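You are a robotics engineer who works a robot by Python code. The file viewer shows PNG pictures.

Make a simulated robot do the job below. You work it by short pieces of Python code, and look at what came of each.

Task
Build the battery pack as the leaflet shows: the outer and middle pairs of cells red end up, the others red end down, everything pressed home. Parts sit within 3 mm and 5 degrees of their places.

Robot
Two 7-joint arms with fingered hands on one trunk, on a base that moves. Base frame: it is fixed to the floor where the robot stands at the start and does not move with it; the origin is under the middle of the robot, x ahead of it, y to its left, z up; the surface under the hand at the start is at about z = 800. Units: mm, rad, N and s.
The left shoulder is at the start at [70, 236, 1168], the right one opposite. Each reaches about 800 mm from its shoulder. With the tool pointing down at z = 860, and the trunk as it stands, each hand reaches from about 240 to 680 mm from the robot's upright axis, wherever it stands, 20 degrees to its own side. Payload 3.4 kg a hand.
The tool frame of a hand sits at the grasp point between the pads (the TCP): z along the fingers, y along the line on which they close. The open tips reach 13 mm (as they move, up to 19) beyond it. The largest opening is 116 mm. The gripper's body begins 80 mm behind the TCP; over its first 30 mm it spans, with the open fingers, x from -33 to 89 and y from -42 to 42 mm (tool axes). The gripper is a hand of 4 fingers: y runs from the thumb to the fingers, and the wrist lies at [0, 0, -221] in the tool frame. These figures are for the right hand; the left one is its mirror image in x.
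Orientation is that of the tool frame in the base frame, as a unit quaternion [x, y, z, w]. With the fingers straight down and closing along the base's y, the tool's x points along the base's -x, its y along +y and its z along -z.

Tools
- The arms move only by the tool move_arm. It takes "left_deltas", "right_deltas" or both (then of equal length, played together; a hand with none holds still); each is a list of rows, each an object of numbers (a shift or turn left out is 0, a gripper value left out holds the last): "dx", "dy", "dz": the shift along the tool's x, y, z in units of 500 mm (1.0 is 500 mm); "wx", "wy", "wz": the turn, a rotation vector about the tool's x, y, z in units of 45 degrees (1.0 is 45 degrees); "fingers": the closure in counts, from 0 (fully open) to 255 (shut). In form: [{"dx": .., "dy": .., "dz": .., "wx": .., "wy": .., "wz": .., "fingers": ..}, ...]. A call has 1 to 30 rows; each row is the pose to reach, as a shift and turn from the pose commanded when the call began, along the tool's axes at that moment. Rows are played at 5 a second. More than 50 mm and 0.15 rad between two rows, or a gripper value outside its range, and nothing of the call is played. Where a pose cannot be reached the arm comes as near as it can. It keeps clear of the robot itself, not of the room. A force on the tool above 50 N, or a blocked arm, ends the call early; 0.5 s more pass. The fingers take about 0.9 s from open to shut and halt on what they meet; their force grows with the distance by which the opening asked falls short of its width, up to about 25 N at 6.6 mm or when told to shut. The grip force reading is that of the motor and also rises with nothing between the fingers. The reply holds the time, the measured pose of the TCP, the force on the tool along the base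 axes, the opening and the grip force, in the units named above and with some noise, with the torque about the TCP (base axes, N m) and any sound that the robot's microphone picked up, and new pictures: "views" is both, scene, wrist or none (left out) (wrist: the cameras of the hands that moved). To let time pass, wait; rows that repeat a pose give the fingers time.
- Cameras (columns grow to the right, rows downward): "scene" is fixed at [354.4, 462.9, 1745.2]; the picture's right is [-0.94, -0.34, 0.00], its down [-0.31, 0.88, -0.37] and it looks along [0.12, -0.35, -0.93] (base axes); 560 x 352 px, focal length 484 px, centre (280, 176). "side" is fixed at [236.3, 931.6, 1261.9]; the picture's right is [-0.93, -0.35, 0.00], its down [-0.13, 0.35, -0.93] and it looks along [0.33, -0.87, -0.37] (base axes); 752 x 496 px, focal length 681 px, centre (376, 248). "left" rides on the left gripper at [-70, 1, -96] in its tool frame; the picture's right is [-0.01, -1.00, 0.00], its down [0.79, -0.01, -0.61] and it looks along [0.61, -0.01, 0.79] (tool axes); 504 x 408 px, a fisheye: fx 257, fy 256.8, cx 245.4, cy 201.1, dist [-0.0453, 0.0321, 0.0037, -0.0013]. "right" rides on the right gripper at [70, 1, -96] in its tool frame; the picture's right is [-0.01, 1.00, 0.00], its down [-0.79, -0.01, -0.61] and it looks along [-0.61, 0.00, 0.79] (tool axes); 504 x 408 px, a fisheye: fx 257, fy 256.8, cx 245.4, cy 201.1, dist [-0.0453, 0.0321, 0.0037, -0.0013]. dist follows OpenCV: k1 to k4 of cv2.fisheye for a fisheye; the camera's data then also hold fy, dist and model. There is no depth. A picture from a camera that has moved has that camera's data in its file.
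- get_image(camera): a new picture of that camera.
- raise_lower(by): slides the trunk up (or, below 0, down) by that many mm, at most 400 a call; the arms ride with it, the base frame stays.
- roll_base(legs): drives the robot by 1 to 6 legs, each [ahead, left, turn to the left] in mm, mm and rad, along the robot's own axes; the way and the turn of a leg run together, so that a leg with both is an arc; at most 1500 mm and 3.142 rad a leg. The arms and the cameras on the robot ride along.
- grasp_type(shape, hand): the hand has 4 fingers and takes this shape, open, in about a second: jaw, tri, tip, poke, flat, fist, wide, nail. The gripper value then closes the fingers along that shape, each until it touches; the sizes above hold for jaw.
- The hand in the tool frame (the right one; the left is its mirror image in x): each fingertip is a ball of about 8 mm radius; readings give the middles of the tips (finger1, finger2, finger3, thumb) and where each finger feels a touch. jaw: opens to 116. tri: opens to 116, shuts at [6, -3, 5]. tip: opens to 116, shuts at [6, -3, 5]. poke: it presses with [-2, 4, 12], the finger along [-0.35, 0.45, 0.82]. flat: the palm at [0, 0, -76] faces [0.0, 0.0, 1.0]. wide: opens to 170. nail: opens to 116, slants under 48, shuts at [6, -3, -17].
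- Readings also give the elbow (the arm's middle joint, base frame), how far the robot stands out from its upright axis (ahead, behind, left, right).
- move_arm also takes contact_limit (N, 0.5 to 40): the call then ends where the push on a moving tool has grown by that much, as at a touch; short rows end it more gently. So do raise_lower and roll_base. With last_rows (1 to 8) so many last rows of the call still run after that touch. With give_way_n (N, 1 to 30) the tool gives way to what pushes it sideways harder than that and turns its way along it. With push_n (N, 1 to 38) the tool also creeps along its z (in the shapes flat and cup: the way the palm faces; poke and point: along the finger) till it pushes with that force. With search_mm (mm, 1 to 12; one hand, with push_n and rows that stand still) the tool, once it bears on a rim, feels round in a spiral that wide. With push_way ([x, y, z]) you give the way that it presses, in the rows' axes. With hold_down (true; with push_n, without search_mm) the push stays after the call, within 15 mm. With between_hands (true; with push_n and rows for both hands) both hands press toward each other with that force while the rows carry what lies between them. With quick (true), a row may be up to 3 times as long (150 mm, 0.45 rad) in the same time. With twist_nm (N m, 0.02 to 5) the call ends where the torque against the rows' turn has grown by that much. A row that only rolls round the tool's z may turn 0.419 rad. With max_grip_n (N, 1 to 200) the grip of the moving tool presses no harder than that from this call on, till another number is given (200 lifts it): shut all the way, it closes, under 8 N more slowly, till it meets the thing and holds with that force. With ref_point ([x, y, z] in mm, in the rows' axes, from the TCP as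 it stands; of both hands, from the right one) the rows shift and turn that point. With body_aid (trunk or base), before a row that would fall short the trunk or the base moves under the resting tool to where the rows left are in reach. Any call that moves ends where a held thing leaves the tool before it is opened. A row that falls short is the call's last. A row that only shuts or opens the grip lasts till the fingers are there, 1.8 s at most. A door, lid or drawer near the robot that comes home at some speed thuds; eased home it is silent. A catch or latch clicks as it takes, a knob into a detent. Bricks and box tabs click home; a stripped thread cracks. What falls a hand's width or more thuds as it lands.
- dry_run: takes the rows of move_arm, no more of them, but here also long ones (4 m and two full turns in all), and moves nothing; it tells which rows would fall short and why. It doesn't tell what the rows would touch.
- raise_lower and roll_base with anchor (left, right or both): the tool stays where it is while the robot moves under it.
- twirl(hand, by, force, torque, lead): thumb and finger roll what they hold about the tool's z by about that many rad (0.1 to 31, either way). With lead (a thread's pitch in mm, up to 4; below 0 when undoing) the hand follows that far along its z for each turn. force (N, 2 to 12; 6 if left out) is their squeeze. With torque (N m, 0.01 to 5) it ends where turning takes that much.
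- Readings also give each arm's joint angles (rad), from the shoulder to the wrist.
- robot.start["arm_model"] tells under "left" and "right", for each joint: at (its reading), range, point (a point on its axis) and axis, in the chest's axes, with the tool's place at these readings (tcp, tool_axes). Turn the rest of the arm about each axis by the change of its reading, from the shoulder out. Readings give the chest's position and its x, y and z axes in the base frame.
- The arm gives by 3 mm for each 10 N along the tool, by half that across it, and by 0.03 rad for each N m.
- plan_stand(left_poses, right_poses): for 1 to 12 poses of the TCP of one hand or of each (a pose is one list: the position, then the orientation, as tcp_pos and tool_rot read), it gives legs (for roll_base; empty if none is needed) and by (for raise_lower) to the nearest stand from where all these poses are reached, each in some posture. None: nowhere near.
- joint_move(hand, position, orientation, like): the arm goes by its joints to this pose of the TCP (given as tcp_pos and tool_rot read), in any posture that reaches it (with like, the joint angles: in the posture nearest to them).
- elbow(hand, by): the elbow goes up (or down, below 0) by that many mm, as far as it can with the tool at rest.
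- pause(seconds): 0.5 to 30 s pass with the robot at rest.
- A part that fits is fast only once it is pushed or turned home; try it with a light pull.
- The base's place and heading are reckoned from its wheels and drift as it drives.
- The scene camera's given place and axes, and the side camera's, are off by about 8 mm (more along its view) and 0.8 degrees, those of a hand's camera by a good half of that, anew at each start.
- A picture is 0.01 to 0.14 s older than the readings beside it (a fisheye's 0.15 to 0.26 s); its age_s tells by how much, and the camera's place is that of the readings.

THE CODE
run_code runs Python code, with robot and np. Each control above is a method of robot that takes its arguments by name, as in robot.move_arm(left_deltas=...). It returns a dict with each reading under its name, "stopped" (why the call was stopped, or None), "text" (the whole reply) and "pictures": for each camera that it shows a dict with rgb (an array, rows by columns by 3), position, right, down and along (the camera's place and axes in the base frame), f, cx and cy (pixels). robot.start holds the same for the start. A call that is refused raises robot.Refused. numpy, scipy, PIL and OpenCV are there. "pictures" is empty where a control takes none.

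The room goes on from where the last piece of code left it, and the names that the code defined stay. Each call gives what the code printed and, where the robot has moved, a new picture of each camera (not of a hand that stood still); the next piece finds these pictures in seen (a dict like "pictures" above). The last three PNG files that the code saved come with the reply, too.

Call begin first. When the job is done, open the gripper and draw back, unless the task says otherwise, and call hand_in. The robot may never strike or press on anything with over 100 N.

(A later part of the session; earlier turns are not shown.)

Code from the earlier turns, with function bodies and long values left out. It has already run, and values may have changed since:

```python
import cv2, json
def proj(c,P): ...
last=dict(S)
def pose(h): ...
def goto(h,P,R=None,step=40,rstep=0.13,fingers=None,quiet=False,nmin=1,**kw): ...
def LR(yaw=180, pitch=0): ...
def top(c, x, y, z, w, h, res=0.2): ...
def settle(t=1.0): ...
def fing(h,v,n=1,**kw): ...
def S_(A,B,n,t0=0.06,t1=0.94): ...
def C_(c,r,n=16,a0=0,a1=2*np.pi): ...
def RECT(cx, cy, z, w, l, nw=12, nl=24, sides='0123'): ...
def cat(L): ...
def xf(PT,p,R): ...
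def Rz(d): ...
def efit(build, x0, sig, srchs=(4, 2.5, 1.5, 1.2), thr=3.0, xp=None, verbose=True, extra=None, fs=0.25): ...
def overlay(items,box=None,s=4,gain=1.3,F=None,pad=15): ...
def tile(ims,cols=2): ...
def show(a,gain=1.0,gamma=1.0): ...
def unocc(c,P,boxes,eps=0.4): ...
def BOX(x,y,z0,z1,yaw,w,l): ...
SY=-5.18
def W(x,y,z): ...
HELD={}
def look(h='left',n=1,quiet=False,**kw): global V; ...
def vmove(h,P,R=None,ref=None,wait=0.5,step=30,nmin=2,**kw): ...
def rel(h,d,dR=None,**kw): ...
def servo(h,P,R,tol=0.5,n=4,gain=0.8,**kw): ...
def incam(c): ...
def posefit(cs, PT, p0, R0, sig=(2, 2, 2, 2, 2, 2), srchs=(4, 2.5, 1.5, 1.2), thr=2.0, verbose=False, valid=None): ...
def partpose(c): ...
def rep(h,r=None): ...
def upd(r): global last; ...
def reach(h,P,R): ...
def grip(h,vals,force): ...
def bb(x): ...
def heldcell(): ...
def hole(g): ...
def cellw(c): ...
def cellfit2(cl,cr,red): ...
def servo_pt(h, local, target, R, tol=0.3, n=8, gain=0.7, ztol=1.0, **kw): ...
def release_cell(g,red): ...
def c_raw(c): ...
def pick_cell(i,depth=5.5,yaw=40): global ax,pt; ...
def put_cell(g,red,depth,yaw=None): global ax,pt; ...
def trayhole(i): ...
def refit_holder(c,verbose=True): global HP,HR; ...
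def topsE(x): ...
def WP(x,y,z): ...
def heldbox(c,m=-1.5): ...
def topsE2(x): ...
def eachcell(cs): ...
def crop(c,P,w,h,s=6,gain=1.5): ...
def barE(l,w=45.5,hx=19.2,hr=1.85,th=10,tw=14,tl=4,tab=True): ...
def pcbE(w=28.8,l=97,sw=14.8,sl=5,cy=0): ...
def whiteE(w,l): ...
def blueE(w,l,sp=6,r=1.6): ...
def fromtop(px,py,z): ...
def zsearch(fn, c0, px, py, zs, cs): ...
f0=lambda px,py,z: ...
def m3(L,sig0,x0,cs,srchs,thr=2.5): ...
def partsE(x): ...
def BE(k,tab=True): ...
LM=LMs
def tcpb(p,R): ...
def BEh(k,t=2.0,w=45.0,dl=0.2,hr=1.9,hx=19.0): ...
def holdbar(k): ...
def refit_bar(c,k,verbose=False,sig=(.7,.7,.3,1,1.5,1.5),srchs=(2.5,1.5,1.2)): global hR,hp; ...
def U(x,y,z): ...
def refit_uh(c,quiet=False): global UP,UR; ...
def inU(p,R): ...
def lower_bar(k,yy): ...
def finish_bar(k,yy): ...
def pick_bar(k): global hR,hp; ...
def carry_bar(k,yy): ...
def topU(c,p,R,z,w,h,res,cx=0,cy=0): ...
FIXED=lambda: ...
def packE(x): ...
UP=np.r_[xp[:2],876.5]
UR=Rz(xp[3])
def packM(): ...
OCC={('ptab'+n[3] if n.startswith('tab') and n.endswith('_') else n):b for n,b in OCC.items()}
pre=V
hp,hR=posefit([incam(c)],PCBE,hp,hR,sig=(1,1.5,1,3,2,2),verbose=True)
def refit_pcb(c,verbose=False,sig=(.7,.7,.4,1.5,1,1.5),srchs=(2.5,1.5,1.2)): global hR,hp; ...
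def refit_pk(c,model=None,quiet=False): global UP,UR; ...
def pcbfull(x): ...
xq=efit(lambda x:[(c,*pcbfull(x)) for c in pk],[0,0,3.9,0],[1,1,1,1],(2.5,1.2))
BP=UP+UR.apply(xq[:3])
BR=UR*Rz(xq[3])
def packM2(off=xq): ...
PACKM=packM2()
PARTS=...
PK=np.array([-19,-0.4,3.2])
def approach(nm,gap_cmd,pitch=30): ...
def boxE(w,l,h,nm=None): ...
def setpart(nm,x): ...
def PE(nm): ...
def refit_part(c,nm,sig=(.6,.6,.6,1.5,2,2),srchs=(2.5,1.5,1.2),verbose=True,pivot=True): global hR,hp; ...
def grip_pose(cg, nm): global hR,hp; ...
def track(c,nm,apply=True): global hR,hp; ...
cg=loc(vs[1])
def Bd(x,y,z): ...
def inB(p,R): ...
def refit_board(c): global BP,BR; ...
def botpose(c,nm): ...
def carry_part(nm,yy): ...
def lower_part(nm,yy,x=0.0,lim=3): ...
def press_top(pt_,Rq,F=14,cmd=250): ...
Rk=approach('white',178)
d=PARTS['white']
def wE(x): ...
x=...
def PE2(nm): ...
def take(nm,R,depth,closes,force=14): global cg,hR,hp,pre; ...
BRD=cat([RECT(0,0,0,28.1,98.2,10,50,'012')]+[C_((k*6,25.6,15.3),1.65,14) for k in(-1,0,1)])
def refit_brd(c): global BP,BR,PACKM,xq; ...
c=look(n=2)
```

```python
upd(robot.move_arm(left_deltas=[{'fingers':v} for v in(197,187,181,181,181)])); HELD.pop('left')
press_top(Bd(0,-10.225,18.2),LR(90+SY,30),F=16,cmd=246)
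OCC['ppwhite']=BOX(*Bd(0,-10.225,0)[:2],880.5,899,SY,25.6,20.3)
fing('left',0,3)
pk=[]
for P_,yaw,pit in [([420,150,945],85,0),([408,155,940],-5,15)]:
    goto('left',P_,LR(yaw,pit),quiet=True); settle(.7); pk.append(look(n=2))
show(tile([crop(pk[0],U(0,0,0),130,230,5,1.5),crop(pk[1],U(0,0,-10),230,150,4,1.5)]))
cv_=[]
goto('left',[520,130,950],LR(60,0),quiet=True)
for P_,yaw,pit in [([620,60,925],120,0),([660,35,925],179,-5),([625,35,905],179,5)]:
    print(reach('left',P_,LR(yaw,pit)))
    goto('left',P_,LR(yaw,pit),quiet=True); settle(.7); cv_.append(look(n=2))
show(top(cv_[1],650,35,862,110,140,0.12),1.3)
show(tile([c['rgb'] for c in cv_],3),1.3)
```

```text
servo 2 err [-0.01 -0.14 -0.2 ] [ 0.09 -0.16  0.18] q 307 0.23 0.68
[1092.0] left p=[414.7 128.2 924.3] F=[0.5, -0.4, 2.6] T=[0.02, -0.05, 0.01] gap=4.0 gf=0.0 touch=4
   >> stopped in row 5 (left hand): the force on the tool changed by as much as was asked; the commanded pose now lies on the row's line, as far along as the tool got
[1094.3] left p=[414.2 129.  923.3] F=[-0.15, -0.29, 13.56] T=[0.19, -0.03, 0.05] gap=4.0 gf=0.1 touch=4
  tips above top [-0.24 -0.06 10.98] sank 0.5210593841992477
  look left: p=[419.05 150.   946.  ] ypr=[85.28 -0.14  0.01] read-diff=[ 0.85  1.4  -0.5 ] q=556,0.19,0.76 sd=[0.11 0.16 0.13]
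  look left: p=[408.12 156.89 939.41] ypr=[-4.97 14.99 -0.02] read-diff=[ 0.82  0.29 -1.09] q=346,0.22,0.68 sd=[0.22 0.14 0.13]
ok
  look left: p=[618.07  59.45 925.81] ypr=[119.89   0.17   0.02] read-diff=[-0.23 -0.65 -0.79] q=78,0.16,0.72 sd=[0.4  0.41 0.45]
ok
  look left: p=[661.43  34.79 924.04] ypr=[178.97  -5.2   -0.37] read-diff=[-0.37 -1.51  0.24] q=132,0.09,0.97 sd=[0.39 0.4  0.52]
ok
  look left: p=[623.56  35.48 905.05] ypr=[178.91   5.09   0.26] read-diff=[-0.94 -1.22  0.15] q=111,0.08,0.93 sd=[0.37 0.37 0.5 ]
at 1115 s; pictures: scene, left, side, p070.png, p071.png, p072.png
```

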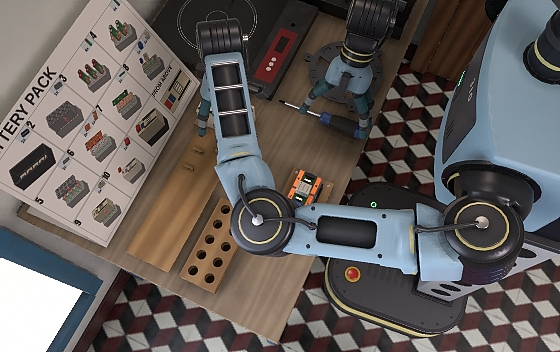

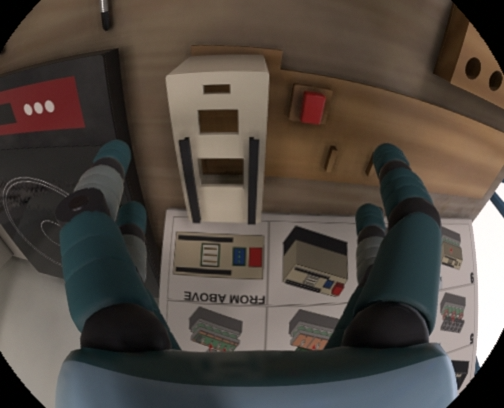

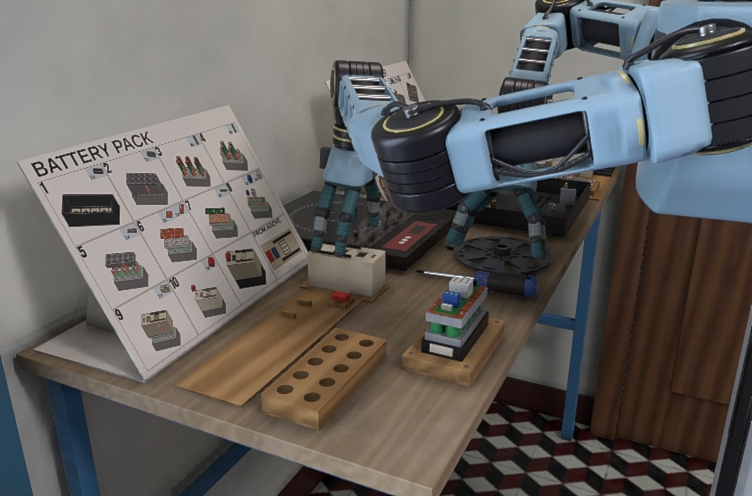

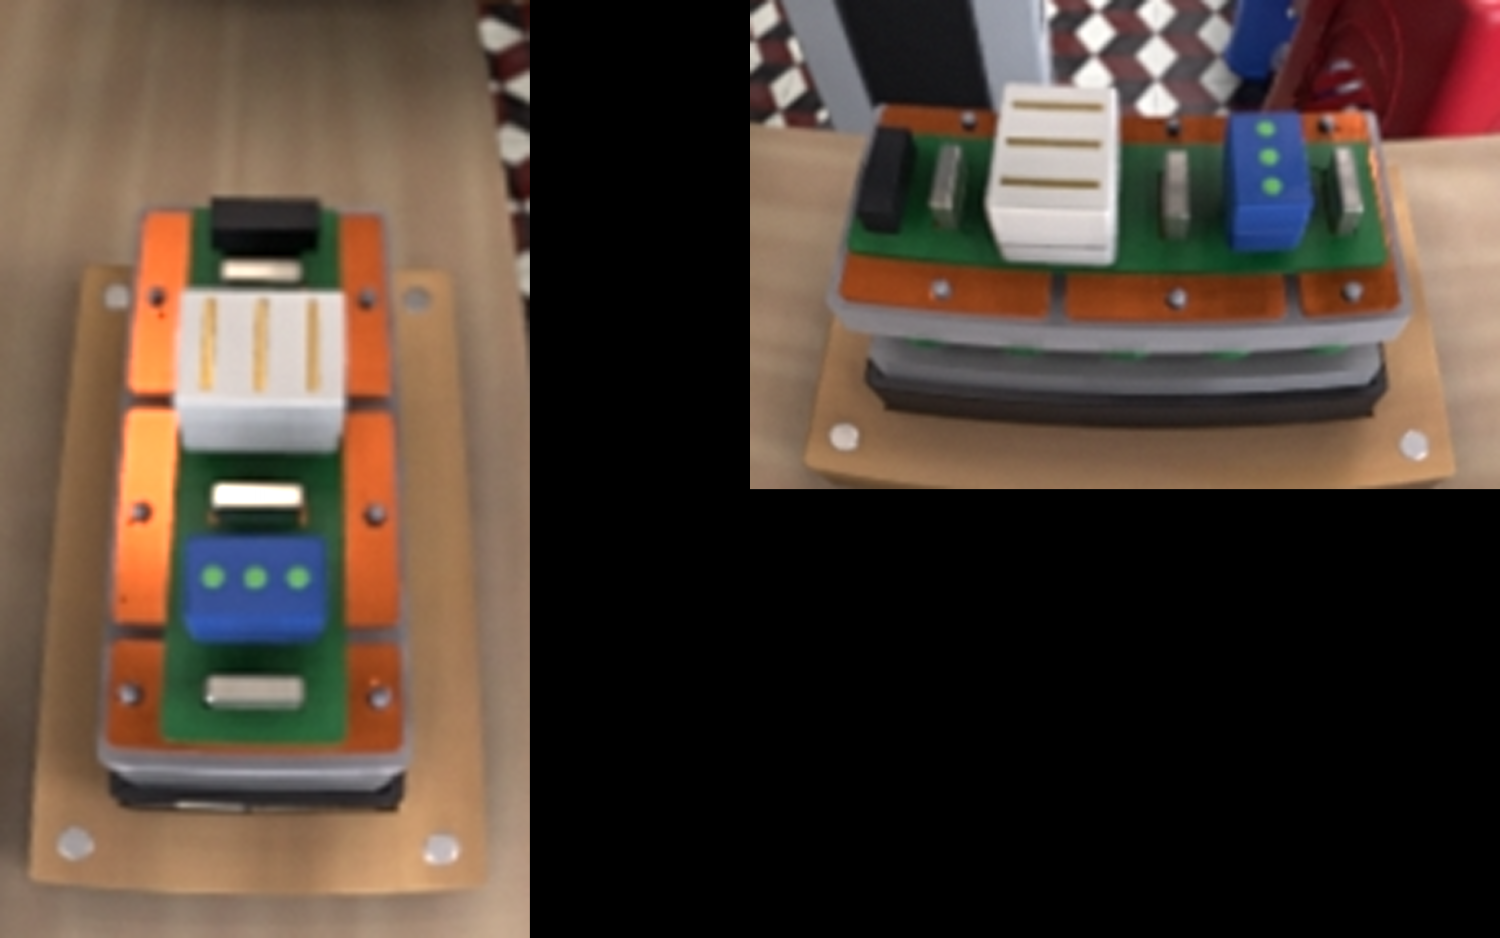

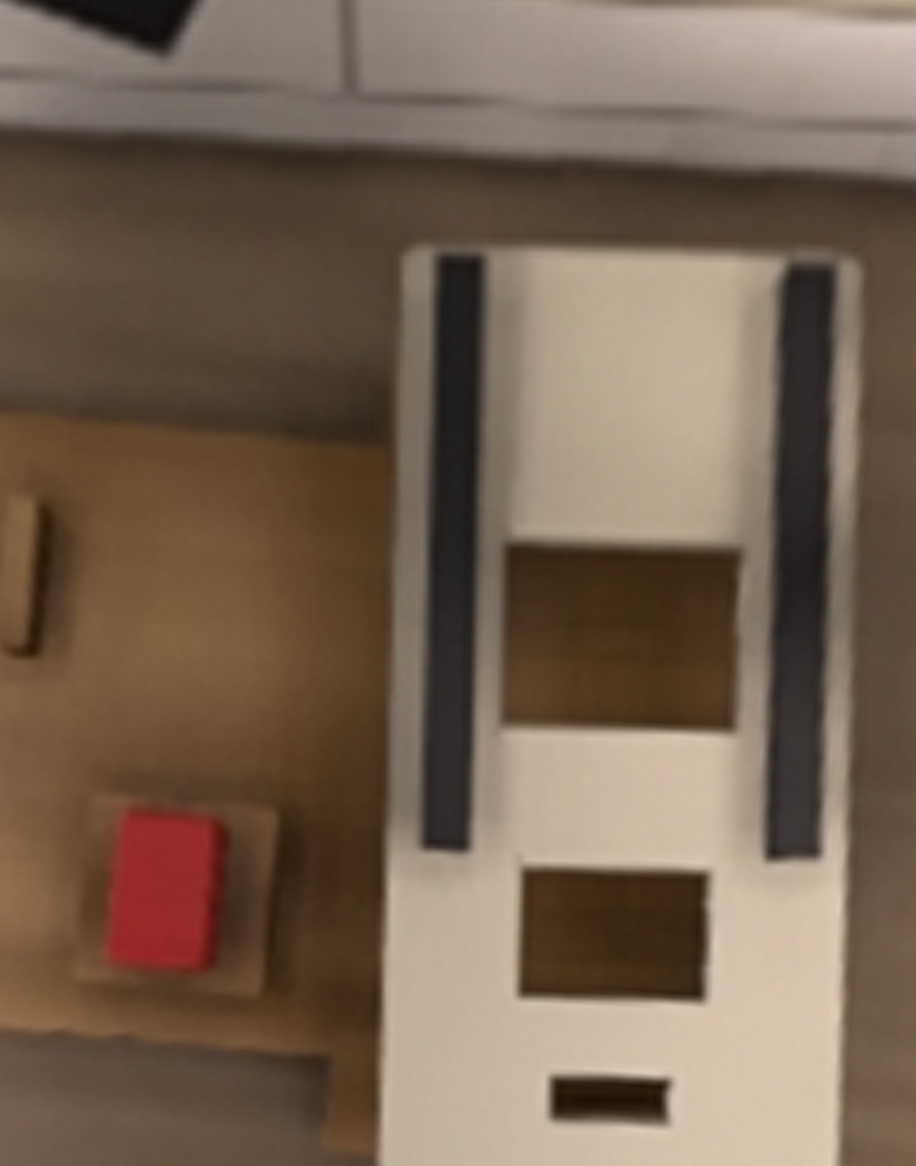

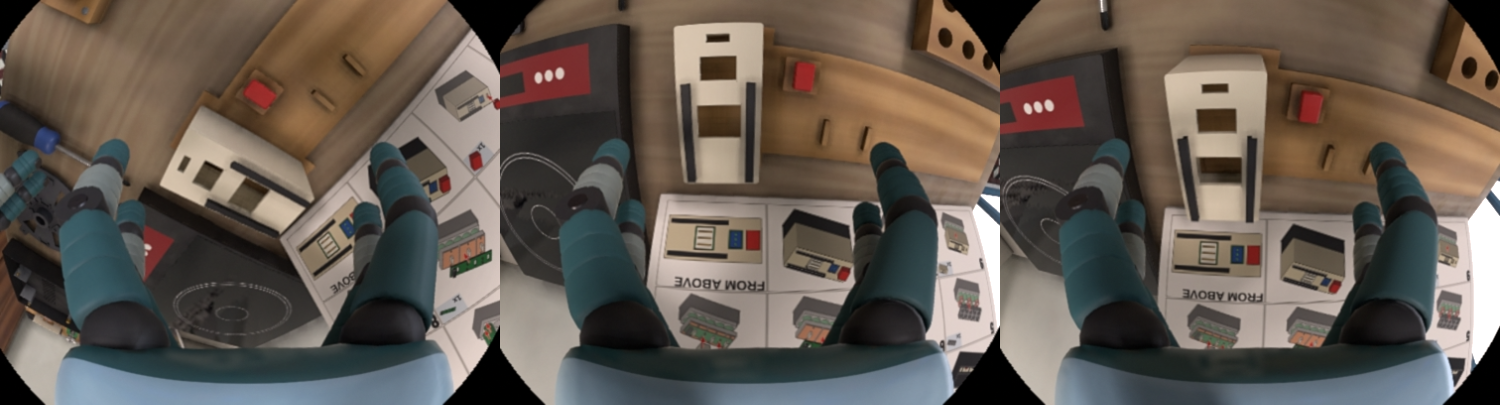

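```python
print(LM.keys()); print(OCC.keys() if hasattr(OCC,'keys') else OCC)
print(pose('left'),pose('right'))
```

```text
dict_keys(['fix', 'tray', 'mat', 'tab', 'trayh9', 'trayh8', 'trayh7', 'trayh2', 'trayh1', 'trayh0', 'trayh4', 'trayh3', 'trayh6', 'trayh5', 'matfar', 'pk', 'red', 'ppbluedots'])
dict_keys(['fix', 'tray', 'shell0', 'shell1', 'shell2', 'shell3', 'lh', 'pc9', 'pc4', 'pc7', 'pc2', 'pc5', 'pc0', 'pc8', 'pc3', 'pc6', 'pc1', 'uh', 'ptab0', 'ptab1', 'ptab2', 'ppcb', 'ppblue', 'ppwhite'])
(array([624.5,  36.7, 904.9]), Rotation.from_matrix(array([[ 1.  , -0.02,  0.09],
                            [-0.02, -1.  , -0.01],
                            [ 0.09,  0.01, -1.  ]]))) (array([405.3, -29.2, 889.9]), Rotation.from_matrix(array([[-0.08, -1.  ,  0.04],
                            [-0.9 ,  0.09,  0.42],
                            [-0.42, -0.  , -0.91]])))
at 1115 s; pictures: none, as the robot has not moved
```

```python
print(len(cv_),[ (c['p'].round(1),c['q']) for c in cv_])
show(tile([np.asarray(c['rgb']) for c in cv_]))
```

```text
3 [(array([618.1,  59.4, 925.8]), (78, 0.15608122222803125, 0.717948717948718)), (array([661.4,  34.8, 924. ]), (132, 0.09426129812542264, 0.9696969696969697)), (array([623.6,  35.5, 905. ]), (111, 0.08063744914654915, 0.9279279279279279))]
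at 1115 s; pictures: p073.png
```

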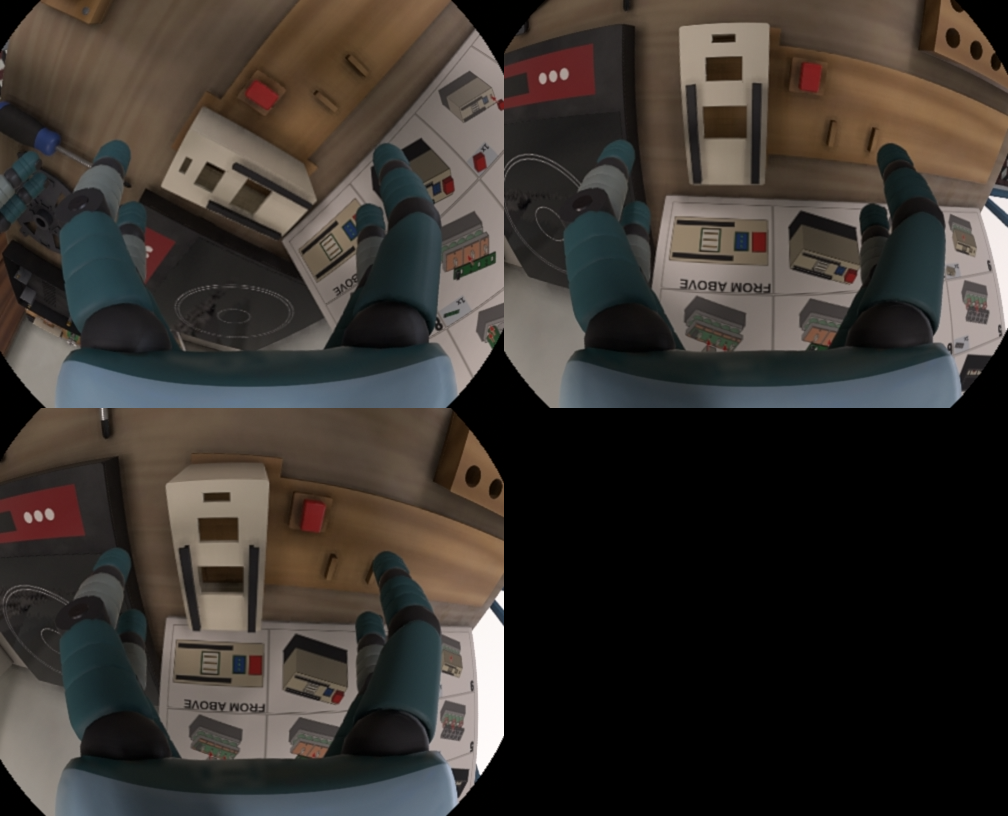

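```python
ims=[top(c,650,27,862,90,140,0.2) for c in cv_]
show(tile(ims,3),1.4)
show(np.hstack([crop(cv_[0],[650,27,840],200,180,4,1.5),crop(cv_[2],[650,27,850],130,180,4,1.5)]))
```

```text
at 1115 s; pictures: p074.png, p075.png
```

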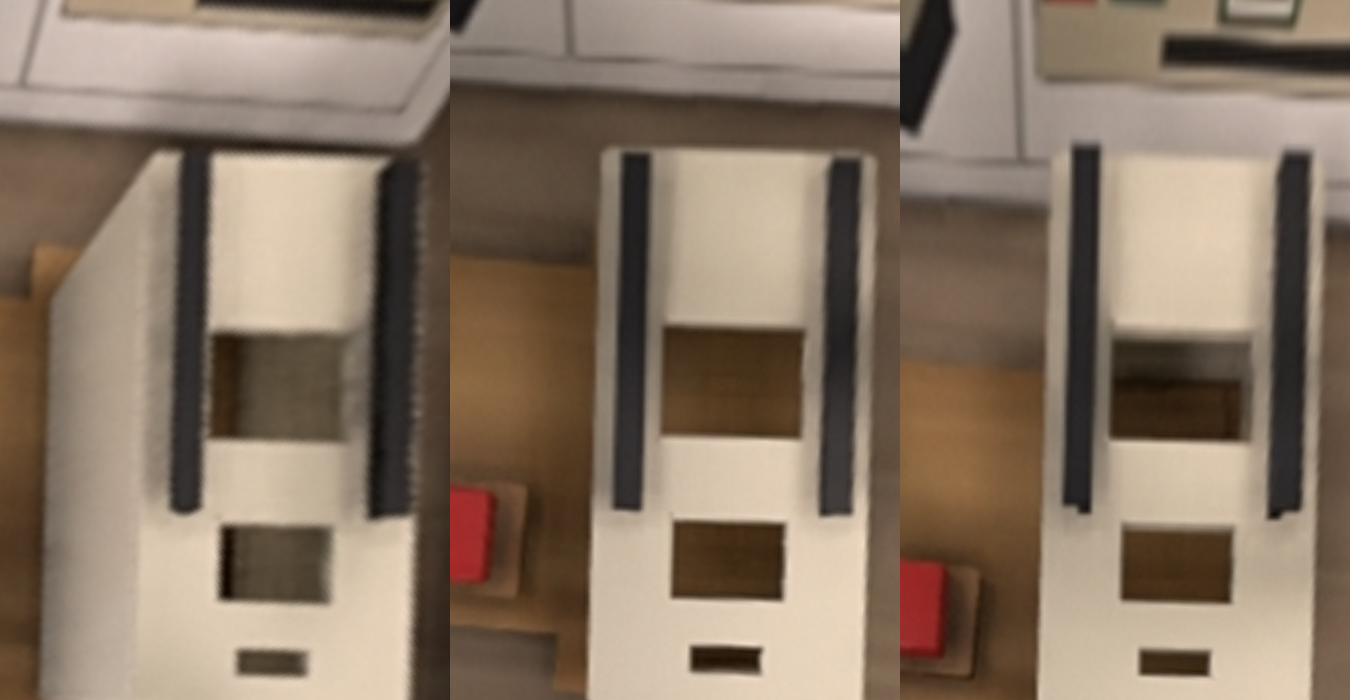

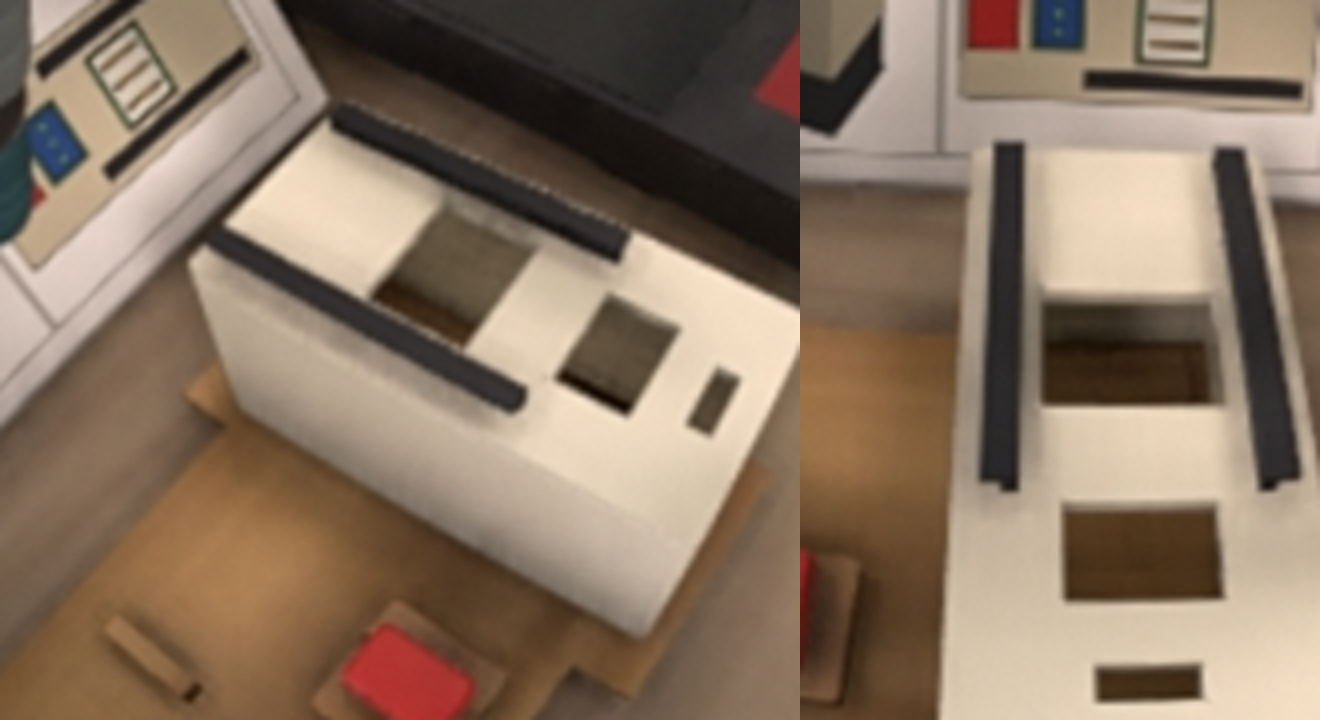

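```python
def covE(x,full=True):
    w,l,yb,wb,lb,ys,ws,ls,yt,wt,lt,H=x
    L=[RECT(0,0,0,w,l,10,24,sides='012'),S_([-15,-l/2,0],[15,-l/2,0],8),RECT(0,yb,0,wb,lb,8,7),RECT(0,ys,0,ws,ls,7,5),RECT(0,yt,0,wt,lt,5,2)]
    return cat(L)
def covside(x,sx=None):
    w,l=x[:2];H=x[11]
    return dict(bp=S_([w/2,-l/2,-H],[w/2,l/2,-H],20),bm=S_([-w/2,-l/2,-H],[-w/2,l/2,-H],20),be=S_([-w/2,l/2,-H],[w/2,l/2,-H],12),
       vpp=S_([w/2,l/2,0],[w/2,l/2,-H],12),vmp=S_([-w/2,l/2,0],[-w/2,l/2,-H],12),vpm=S_([w/2,-l/2,0],[w/2,-l/2,-H],12),vmm=S_([-w/2,-l/2,0],[-w/2,-l/2,-H],12))
x0=np.r_[633.8,15.5,862,88.5, 54.9,111.7,-9.9,28.2,22.2,25.8,22.2,16,45.8,14,5.6,58]
sides=[['bp','be','vpm','vmp'],[],['be','vpp','vmp']]
def b(x):
    out=[]
    for c,sd in zip(cv_,sides):
        S=covside(x[4:]); out.append((c,*xf(cat([covE(x[4:])]+[S[k] for k in sd]),x[:3],Rz(x[3]))))
    return out
xc=efit(b,x0,[2,2,3,2]+[1]*11+[4],srchs=(4,2.5,1.5,1.2),thr=2.0)
print(xc)
L,F=efit.last
show(tile([overlay([it],s=4,F=[f]) for it,f in zip(L,F)],3))
```

```text
n 471 med 0.199 inl 0.69 x [633.66  15.6  860.87  88.51  54.94 111.77 -10.09  28.86  22.94  25.84  22.95  16.15  45.93  14.62   5.58  55.79] sd [0.08 0.04 0.11 0.05 0.08 0.16 0.1  0.15 0.15 0.09 0.14 0.12 0.1  0.2  0.14 0.32]
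[633.66  15.6  860.87  88.51  54.94 111.77 -10.09  28.86  22.94  25.84  22.95  16.15  45.93  14.62   5.58  55.79]
at 1115 s; pictures: p076.png
```

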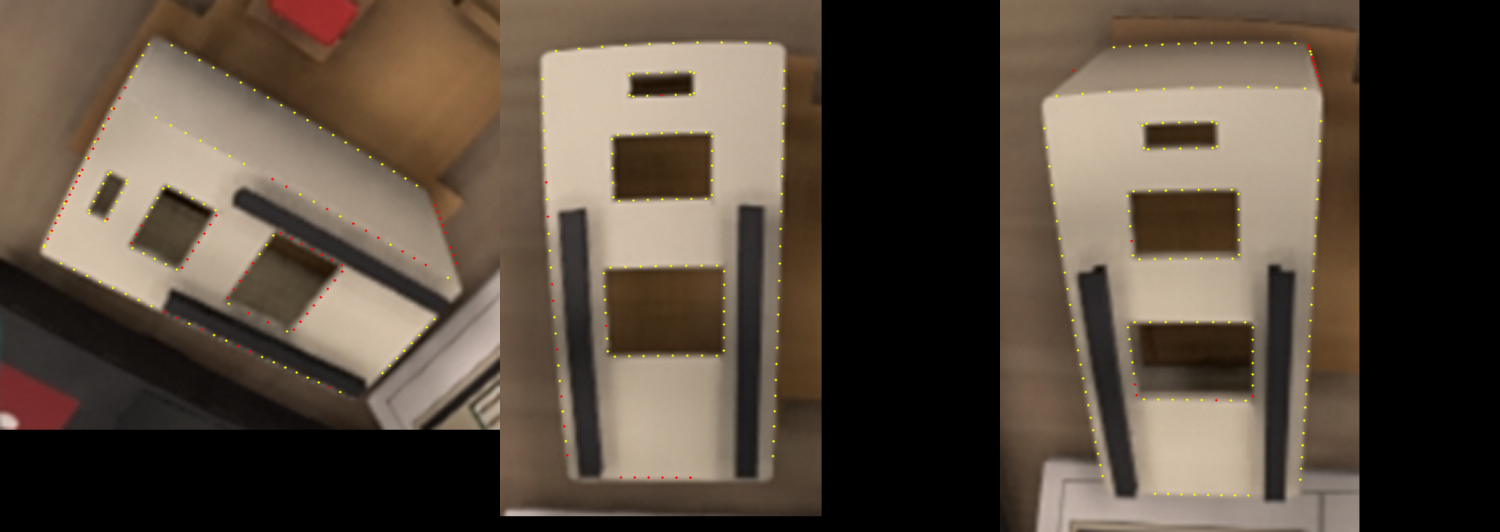

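```python
CP=xc[:3].copy();CY=xc[3];CD=xc[4:].copy();CD[11]=56.8
for z in (825,840,855):
    pass
show(tile([top(c,630,-25,z,90,160,0.4) for z in (820,835,850) for c in cv_],9),2.2)
for pit in (0,10,15,20):
    print(pit,reach('left',CP+[-5,0,-18],LR(CY+90,pit)), reach('left',W(0,5,880),LR(SY+90,pit)), reach('left',W(0,5,960),LR(SY+90,pit)))
print(last['left_fingertips'])
```

```text
0 ok ok ok
10 ok ok ok
15 ok ok ok
20 ok ok ok
[[-18.6, 65.7, 5.7], [18.8, 66.1, 5.1], [18.9, -66.1, 4.3], [-17.9, -65.7, 5.0]]
at 1115 s; pictures: scene, side, p077.png
```

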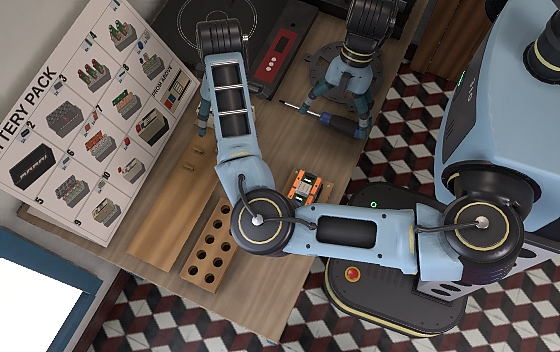

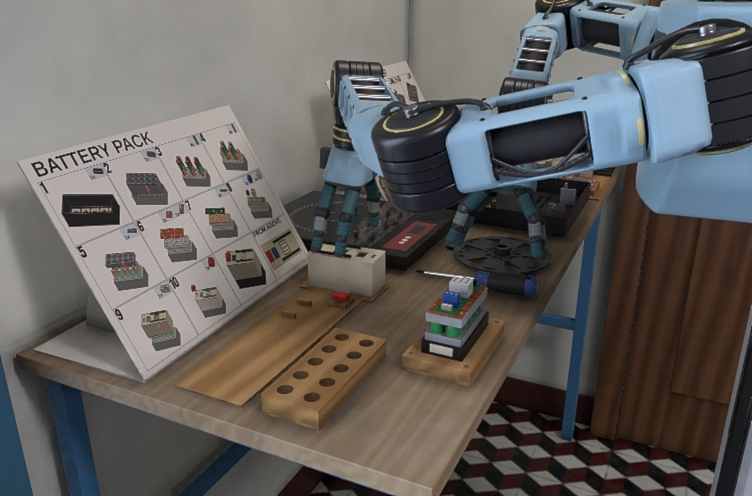

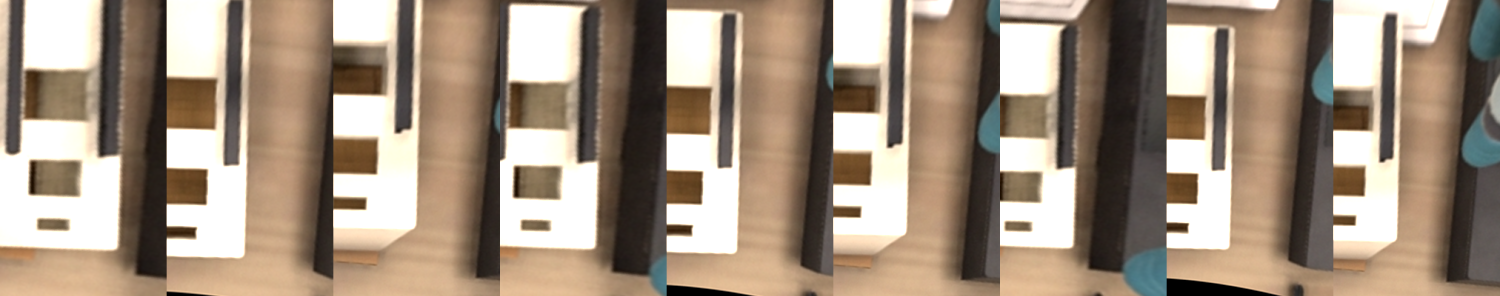

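```python
COVT=covE(CD)
LM['cov']=xf(COVT,CP,Rz(CY)); OCC['cov']=BOX(CP[0],CP[1],804,861,CY,55,111.8)
RG=LR(CY+90,12)
GP=CP+Rz(CY).apply([0,3,-16])
fing('left',100,3)
look()
vmove('left',GP+[0,0,48],RG,step=10); look()
servo('left',GP+[0,0,42],RG,tol=0.6,n=3)
c=look(); print(last['left_fingertips'], last['left_opening'] if 'left_opening' in last else list(last.keys()))
L,F=c['fit']; show(overlay([L[0]],box=(0,0,504,408),s=2,F=[F[0]])[::-1,::-1])
```

```text
look left: p=[623.58  35.35 905.12] ypr=[178.9    5.1    0.25] read-diff=[-0.82 -1.35  0.22] q=241,0.11,0.94 sd=[0.18 0.2  0.13]
  look left: p=[628.85  15.35 892.45] ypr=[178.38  11.91   0.01] read-diff=[-0.15  0.05  0.05] q=206,0.16,0.83 sd=[0.19 0.22 0.12]
  servo 2 err [ 0.03 -0.36  0.46] [-0.08 -0.27  0.22] q 200 0.11 0.81
  look left: p=[630.61  16.03 886.44] ypr=[178.28  11.74  -0.1 ] read-diff=[ 0.31 -1.17  0.54] q=204,0.11,0.79 sd=[0.18 0.2  0.11]
[[-19.2, 42.7, 4.8], [18.9, 42.6, 4.8], [18.7, -42.5, 5.5], [-18.0, -43.0, 5.2]] ['stopped', 'text', 'clock', 'left_tcp_pos', 'left_tool_rot', 'left_ft_force', 'left_mean force', 'left_torque', 'left_finger_gap', 'left_finger_force', 'left_shape', 'left_fingertips', 'left_joint angles', 'left_elbow', 'right_tcp_pos', 'right_tool_rot', 'right_ft_force', 'right_mean force', 'right_torque', 'right_finger_gap', 'right_finger_force', 'right_shape', 'right_fingertips', 'right_joint angles', 'right_elbow', 'trunk travel left (down, up)', 'robot x, y, heading', 'stands out', 'chest position', 'chest axes', 'pictures']
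at 1122 s; pictures: scene, left, side, p078.png
```

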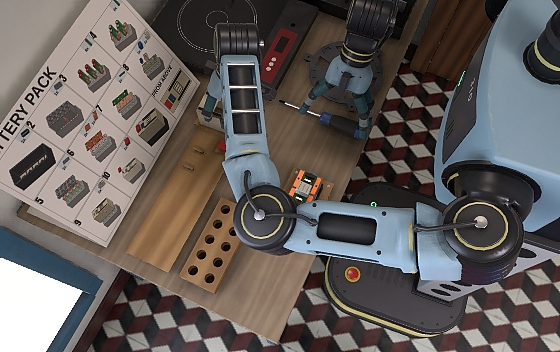

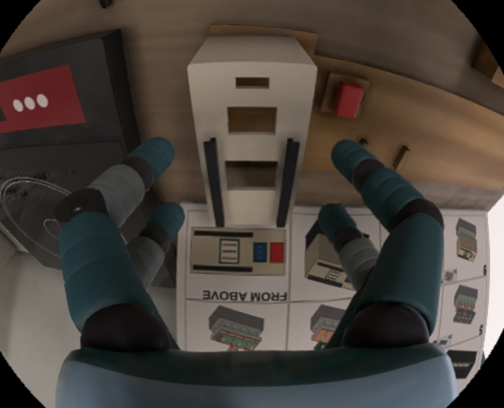

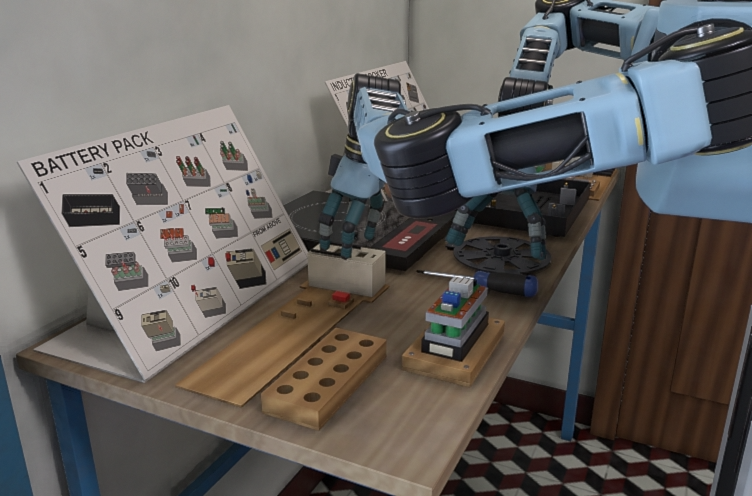

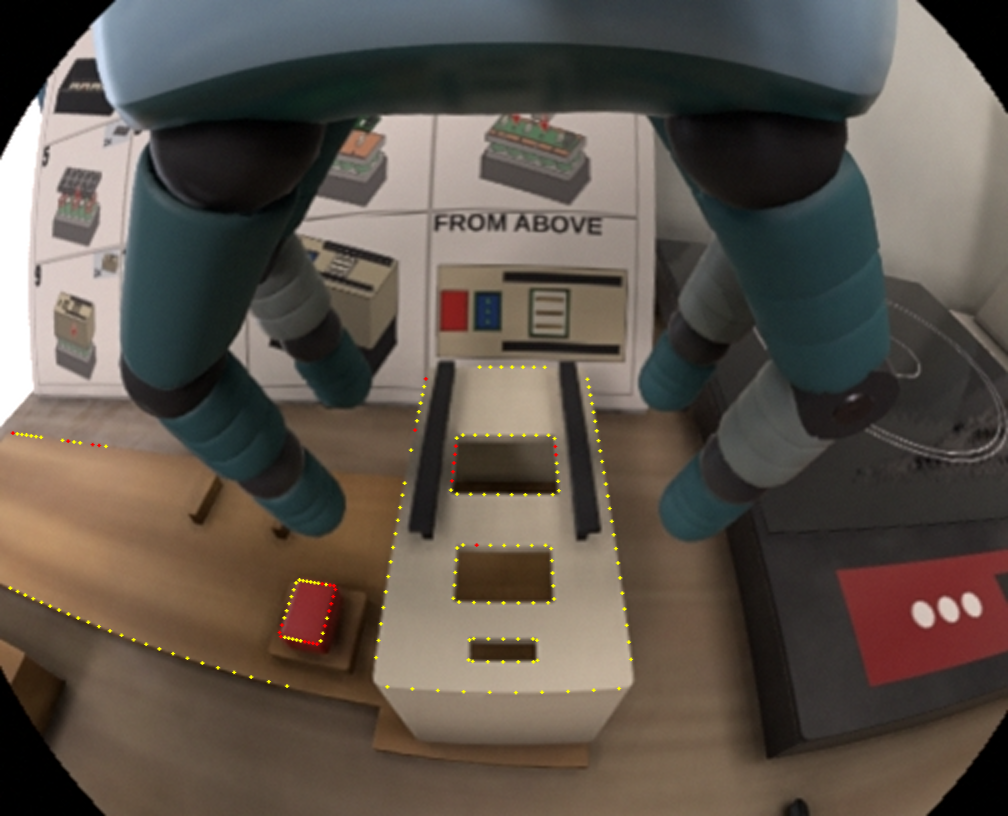

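```python
vmove('left',GP+[0,0,14],RG,step=4,contact_limit=4); look()
vmove('left',GP,RG,step=3,contact_limit=4); look()
servo('left',GP,RG,tol=0.6,n=2,contact_limit=4)
c0=look()
grip('left',[116,122,126,130,134,140,150,160,160],14)
settle(0.5); c=look(); print(last['left_fingertips'])
```

```text
look left: p=[630.74  15.8  859.74] ypr=[178.66  12.11   0.07] read-diff=[0.04 0.   0.44] q=183,0.14,0.75 sd=[0.16 0.13 0.09]
  look left: p=[631.58  14.99 844.37] ypr=[178.67  12.11   0.06] read-diff=[ 0.08 -0.31 -0.53] q=152,0.19,0.78 sd=[0.14 0.12 0.1 ]
  servo 1 err [-0.53 -0.99 -0.47] [ 0.07 -0.   -0.13] q 156 0.17 0.76
  look left: p=[631.17  16.69 845.36] ypr=[178.66  12.    -0.03] read-diff=[ 0.07 -0.81  0.46] q=155,0.16,0.75 sd=[0.14 0.12 0.1 ]
[1131.6] left p=[631.1  17.4 844.7] F=[-0.03, 0.2, 0.07] T=[-0.01, -0.03, -0.01] gap=49.9 gf=13.8 touch=4
  look left: p=[631.24  16.27 845.03] ypr=[178.66  12.14   0.25] read-diff=[ 0.14 -1.13  0.33] q=123,0.21,0.76 sd=[0.24 0.15 0.15]
[[-18.7, 33.2, 5.2], [19.3, 33.5, 4.8], [19.1, -31.0, 5.4], [-17.8, -32.8, 3.8]]
at 1132 s; pictures: scene, left, side
```

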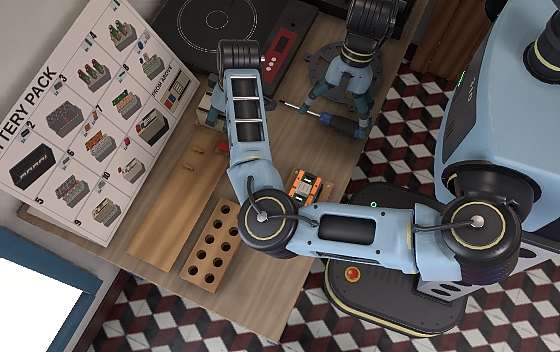

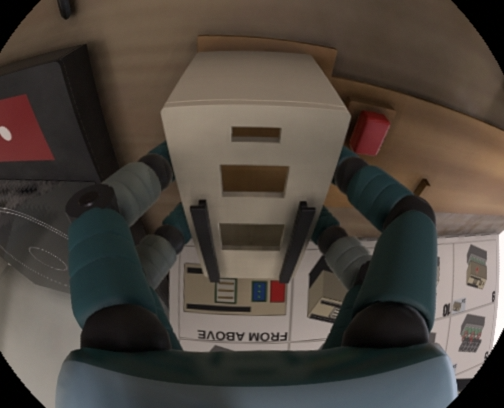

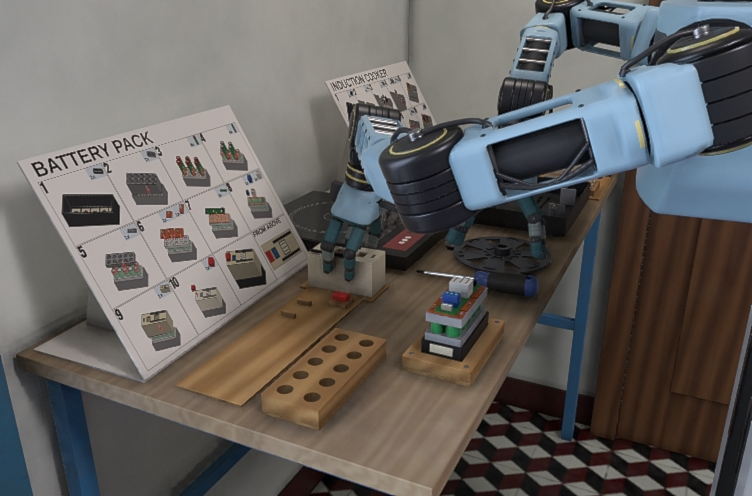

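```python
hR=c0['Rt'].inv()*Rz(CY); hp=c0['Rt'].inv().apply(CP-c0['p'])
del LM['cov']; del OCC['cov']
def setheld():
    HELD['left']=(hp+hR.apply([0,0,-CD[11]/2+1.5]),hR,np.array([27.5,55.9,CD[11]/2+1.5]))
setheld()
S=covside(CD)
COVH=cat([RECT(0,0,0,CD[0],CD[1],10,24,sides='02'),S_([-15,-CD[1]/2,0],[15,-CD[1]/2,0],8),S_([-27,CD[1]/2,0],[27,CD[1]/2,0],12),
          S_([-13,CD[2]+CD[4]/2,0],[13,CD[2]+CD[4]/2,0],8),RECT(0,CD[5],0,CD[6],CD[7],8,6),RECT(0,CD[8],0,CD[9],CD[10],6,3),S['be'],S['vpp'],S['vmp']])
def fitheld(c,sig=(2,2,2,2,2,2),vis=False):
    global hp,hR
    d=incam(c)
    hp,hR=posefit([d],COVH,hp,hR,sig=sig,srchs=(4,2.5,1.5,1.2)); setheld()
    print('  held',hp,(LR(90,12)*hR).as_euler('ZYX',degrees=True),'q %d %.2f %.2f'%efit.q)
    if vis:
        L,F=efit.last; show(overlay([L[0]],s=4,F=[F[0]])[::-1,::-1])
print(hp); fitheld(V)
rel('left',[0,0,10],step=2.5,contact_limit=6); rep('left')
rel('left',[0,0,50],step=8); rep('left')
c=look(); fitheld(c,vis=True); print(partpose(c)[0],partpose(c)[1].as_euler('ZYX',degrees=True))
```

```text
[  5.68   1.02 -14.66]
  held [  5.8   0.3 -14.9] [-0.51 -0.09  0.08] q 113 0.16 0.80
[1134.0] left p=[633.   17.1 855.7] F=[0.01, -0.4, -0.69] T=[-0.01, 0.02, 0.0] gap=49.9 gf=13.9 touch=4
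[1136.4] left p=[632.5  18.3 905. ] F=[0.04, -0.05, -0.73] T=[-0.02, 0.03, -0.05] gap=49.9 gf=13.6 touch=4
  look left: p=[631.46  17.11 905.12] ypr=[178.7   12.05   0.08] read-diff=[-1.04 -1.19  0.12] q=62,0.10,0.89 sd=[0.4  0.61 0.61]
  held [  6.65   0.36 -13.83] [-0.84 -0.25 -0.18] q 113 0.27 0.64
[635.06  16.69 920.04] [87.85 -0.18 -0.23]
at 1136 s; pictures: scene, left, side, p079.png
```

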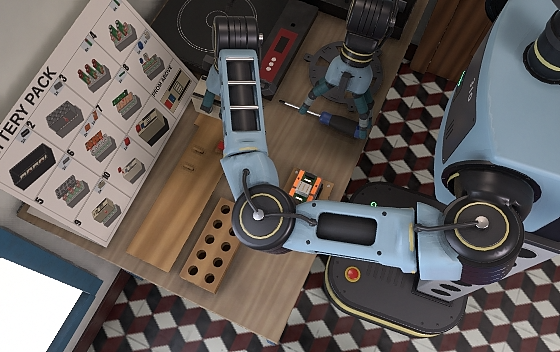

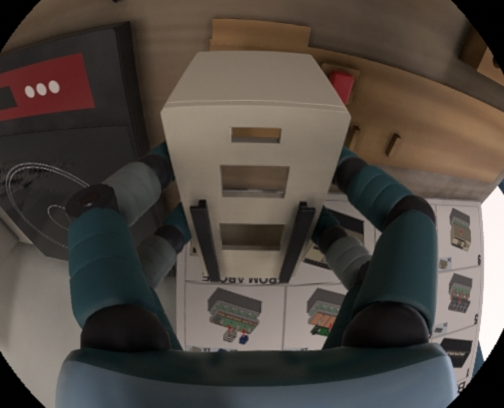

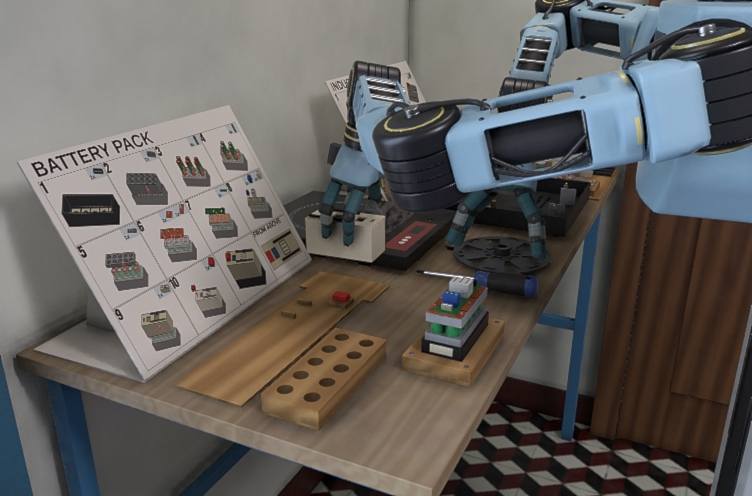

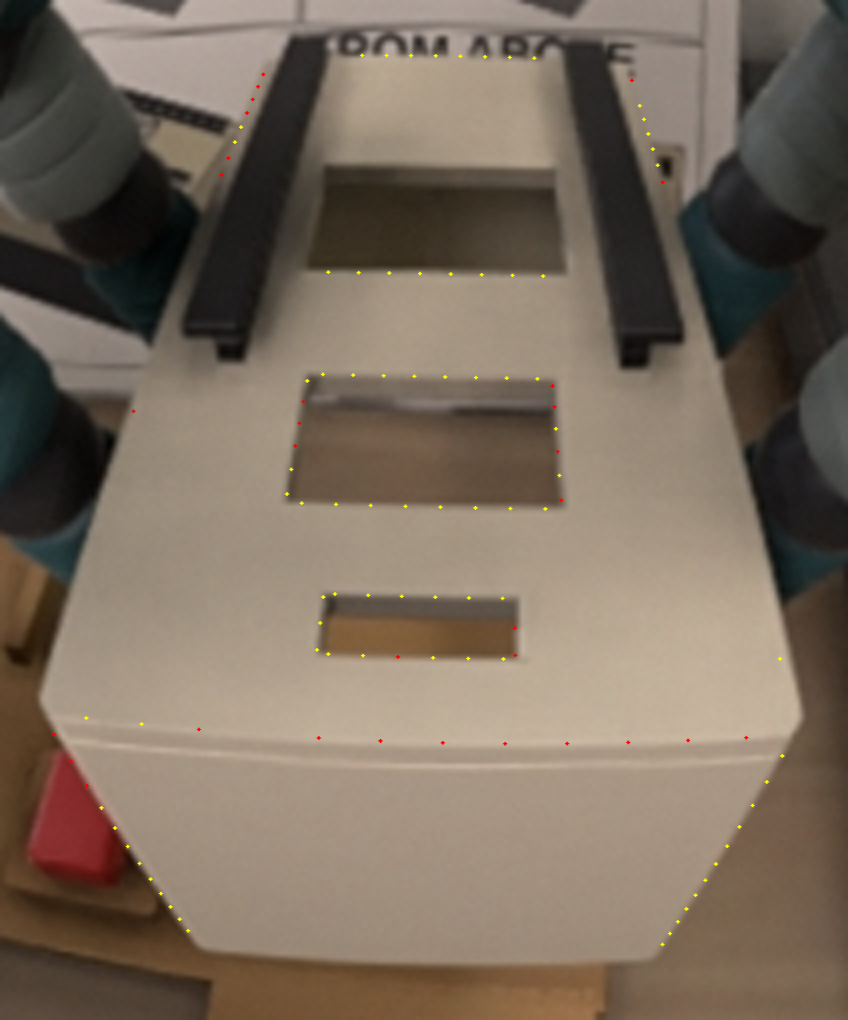

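```python
m=V['mask']; im=np.asarray(V['rgb'],np.float32).copy(); im[m>0]*=0.5
d=incam(V); u=proj(d,xf(COVH,hp,hR)[0])
im=cv2.resize(im,None,fx=2.5,fy=2.5)
for p in u: cv2.circle(im,(int((p[0]+.5)*2.5),int((p[1]+.5)*2.5)),2,(255,255,0),-1)
show(im,1.3)
```

```text
at 1136 s; pictures: p080.png
```

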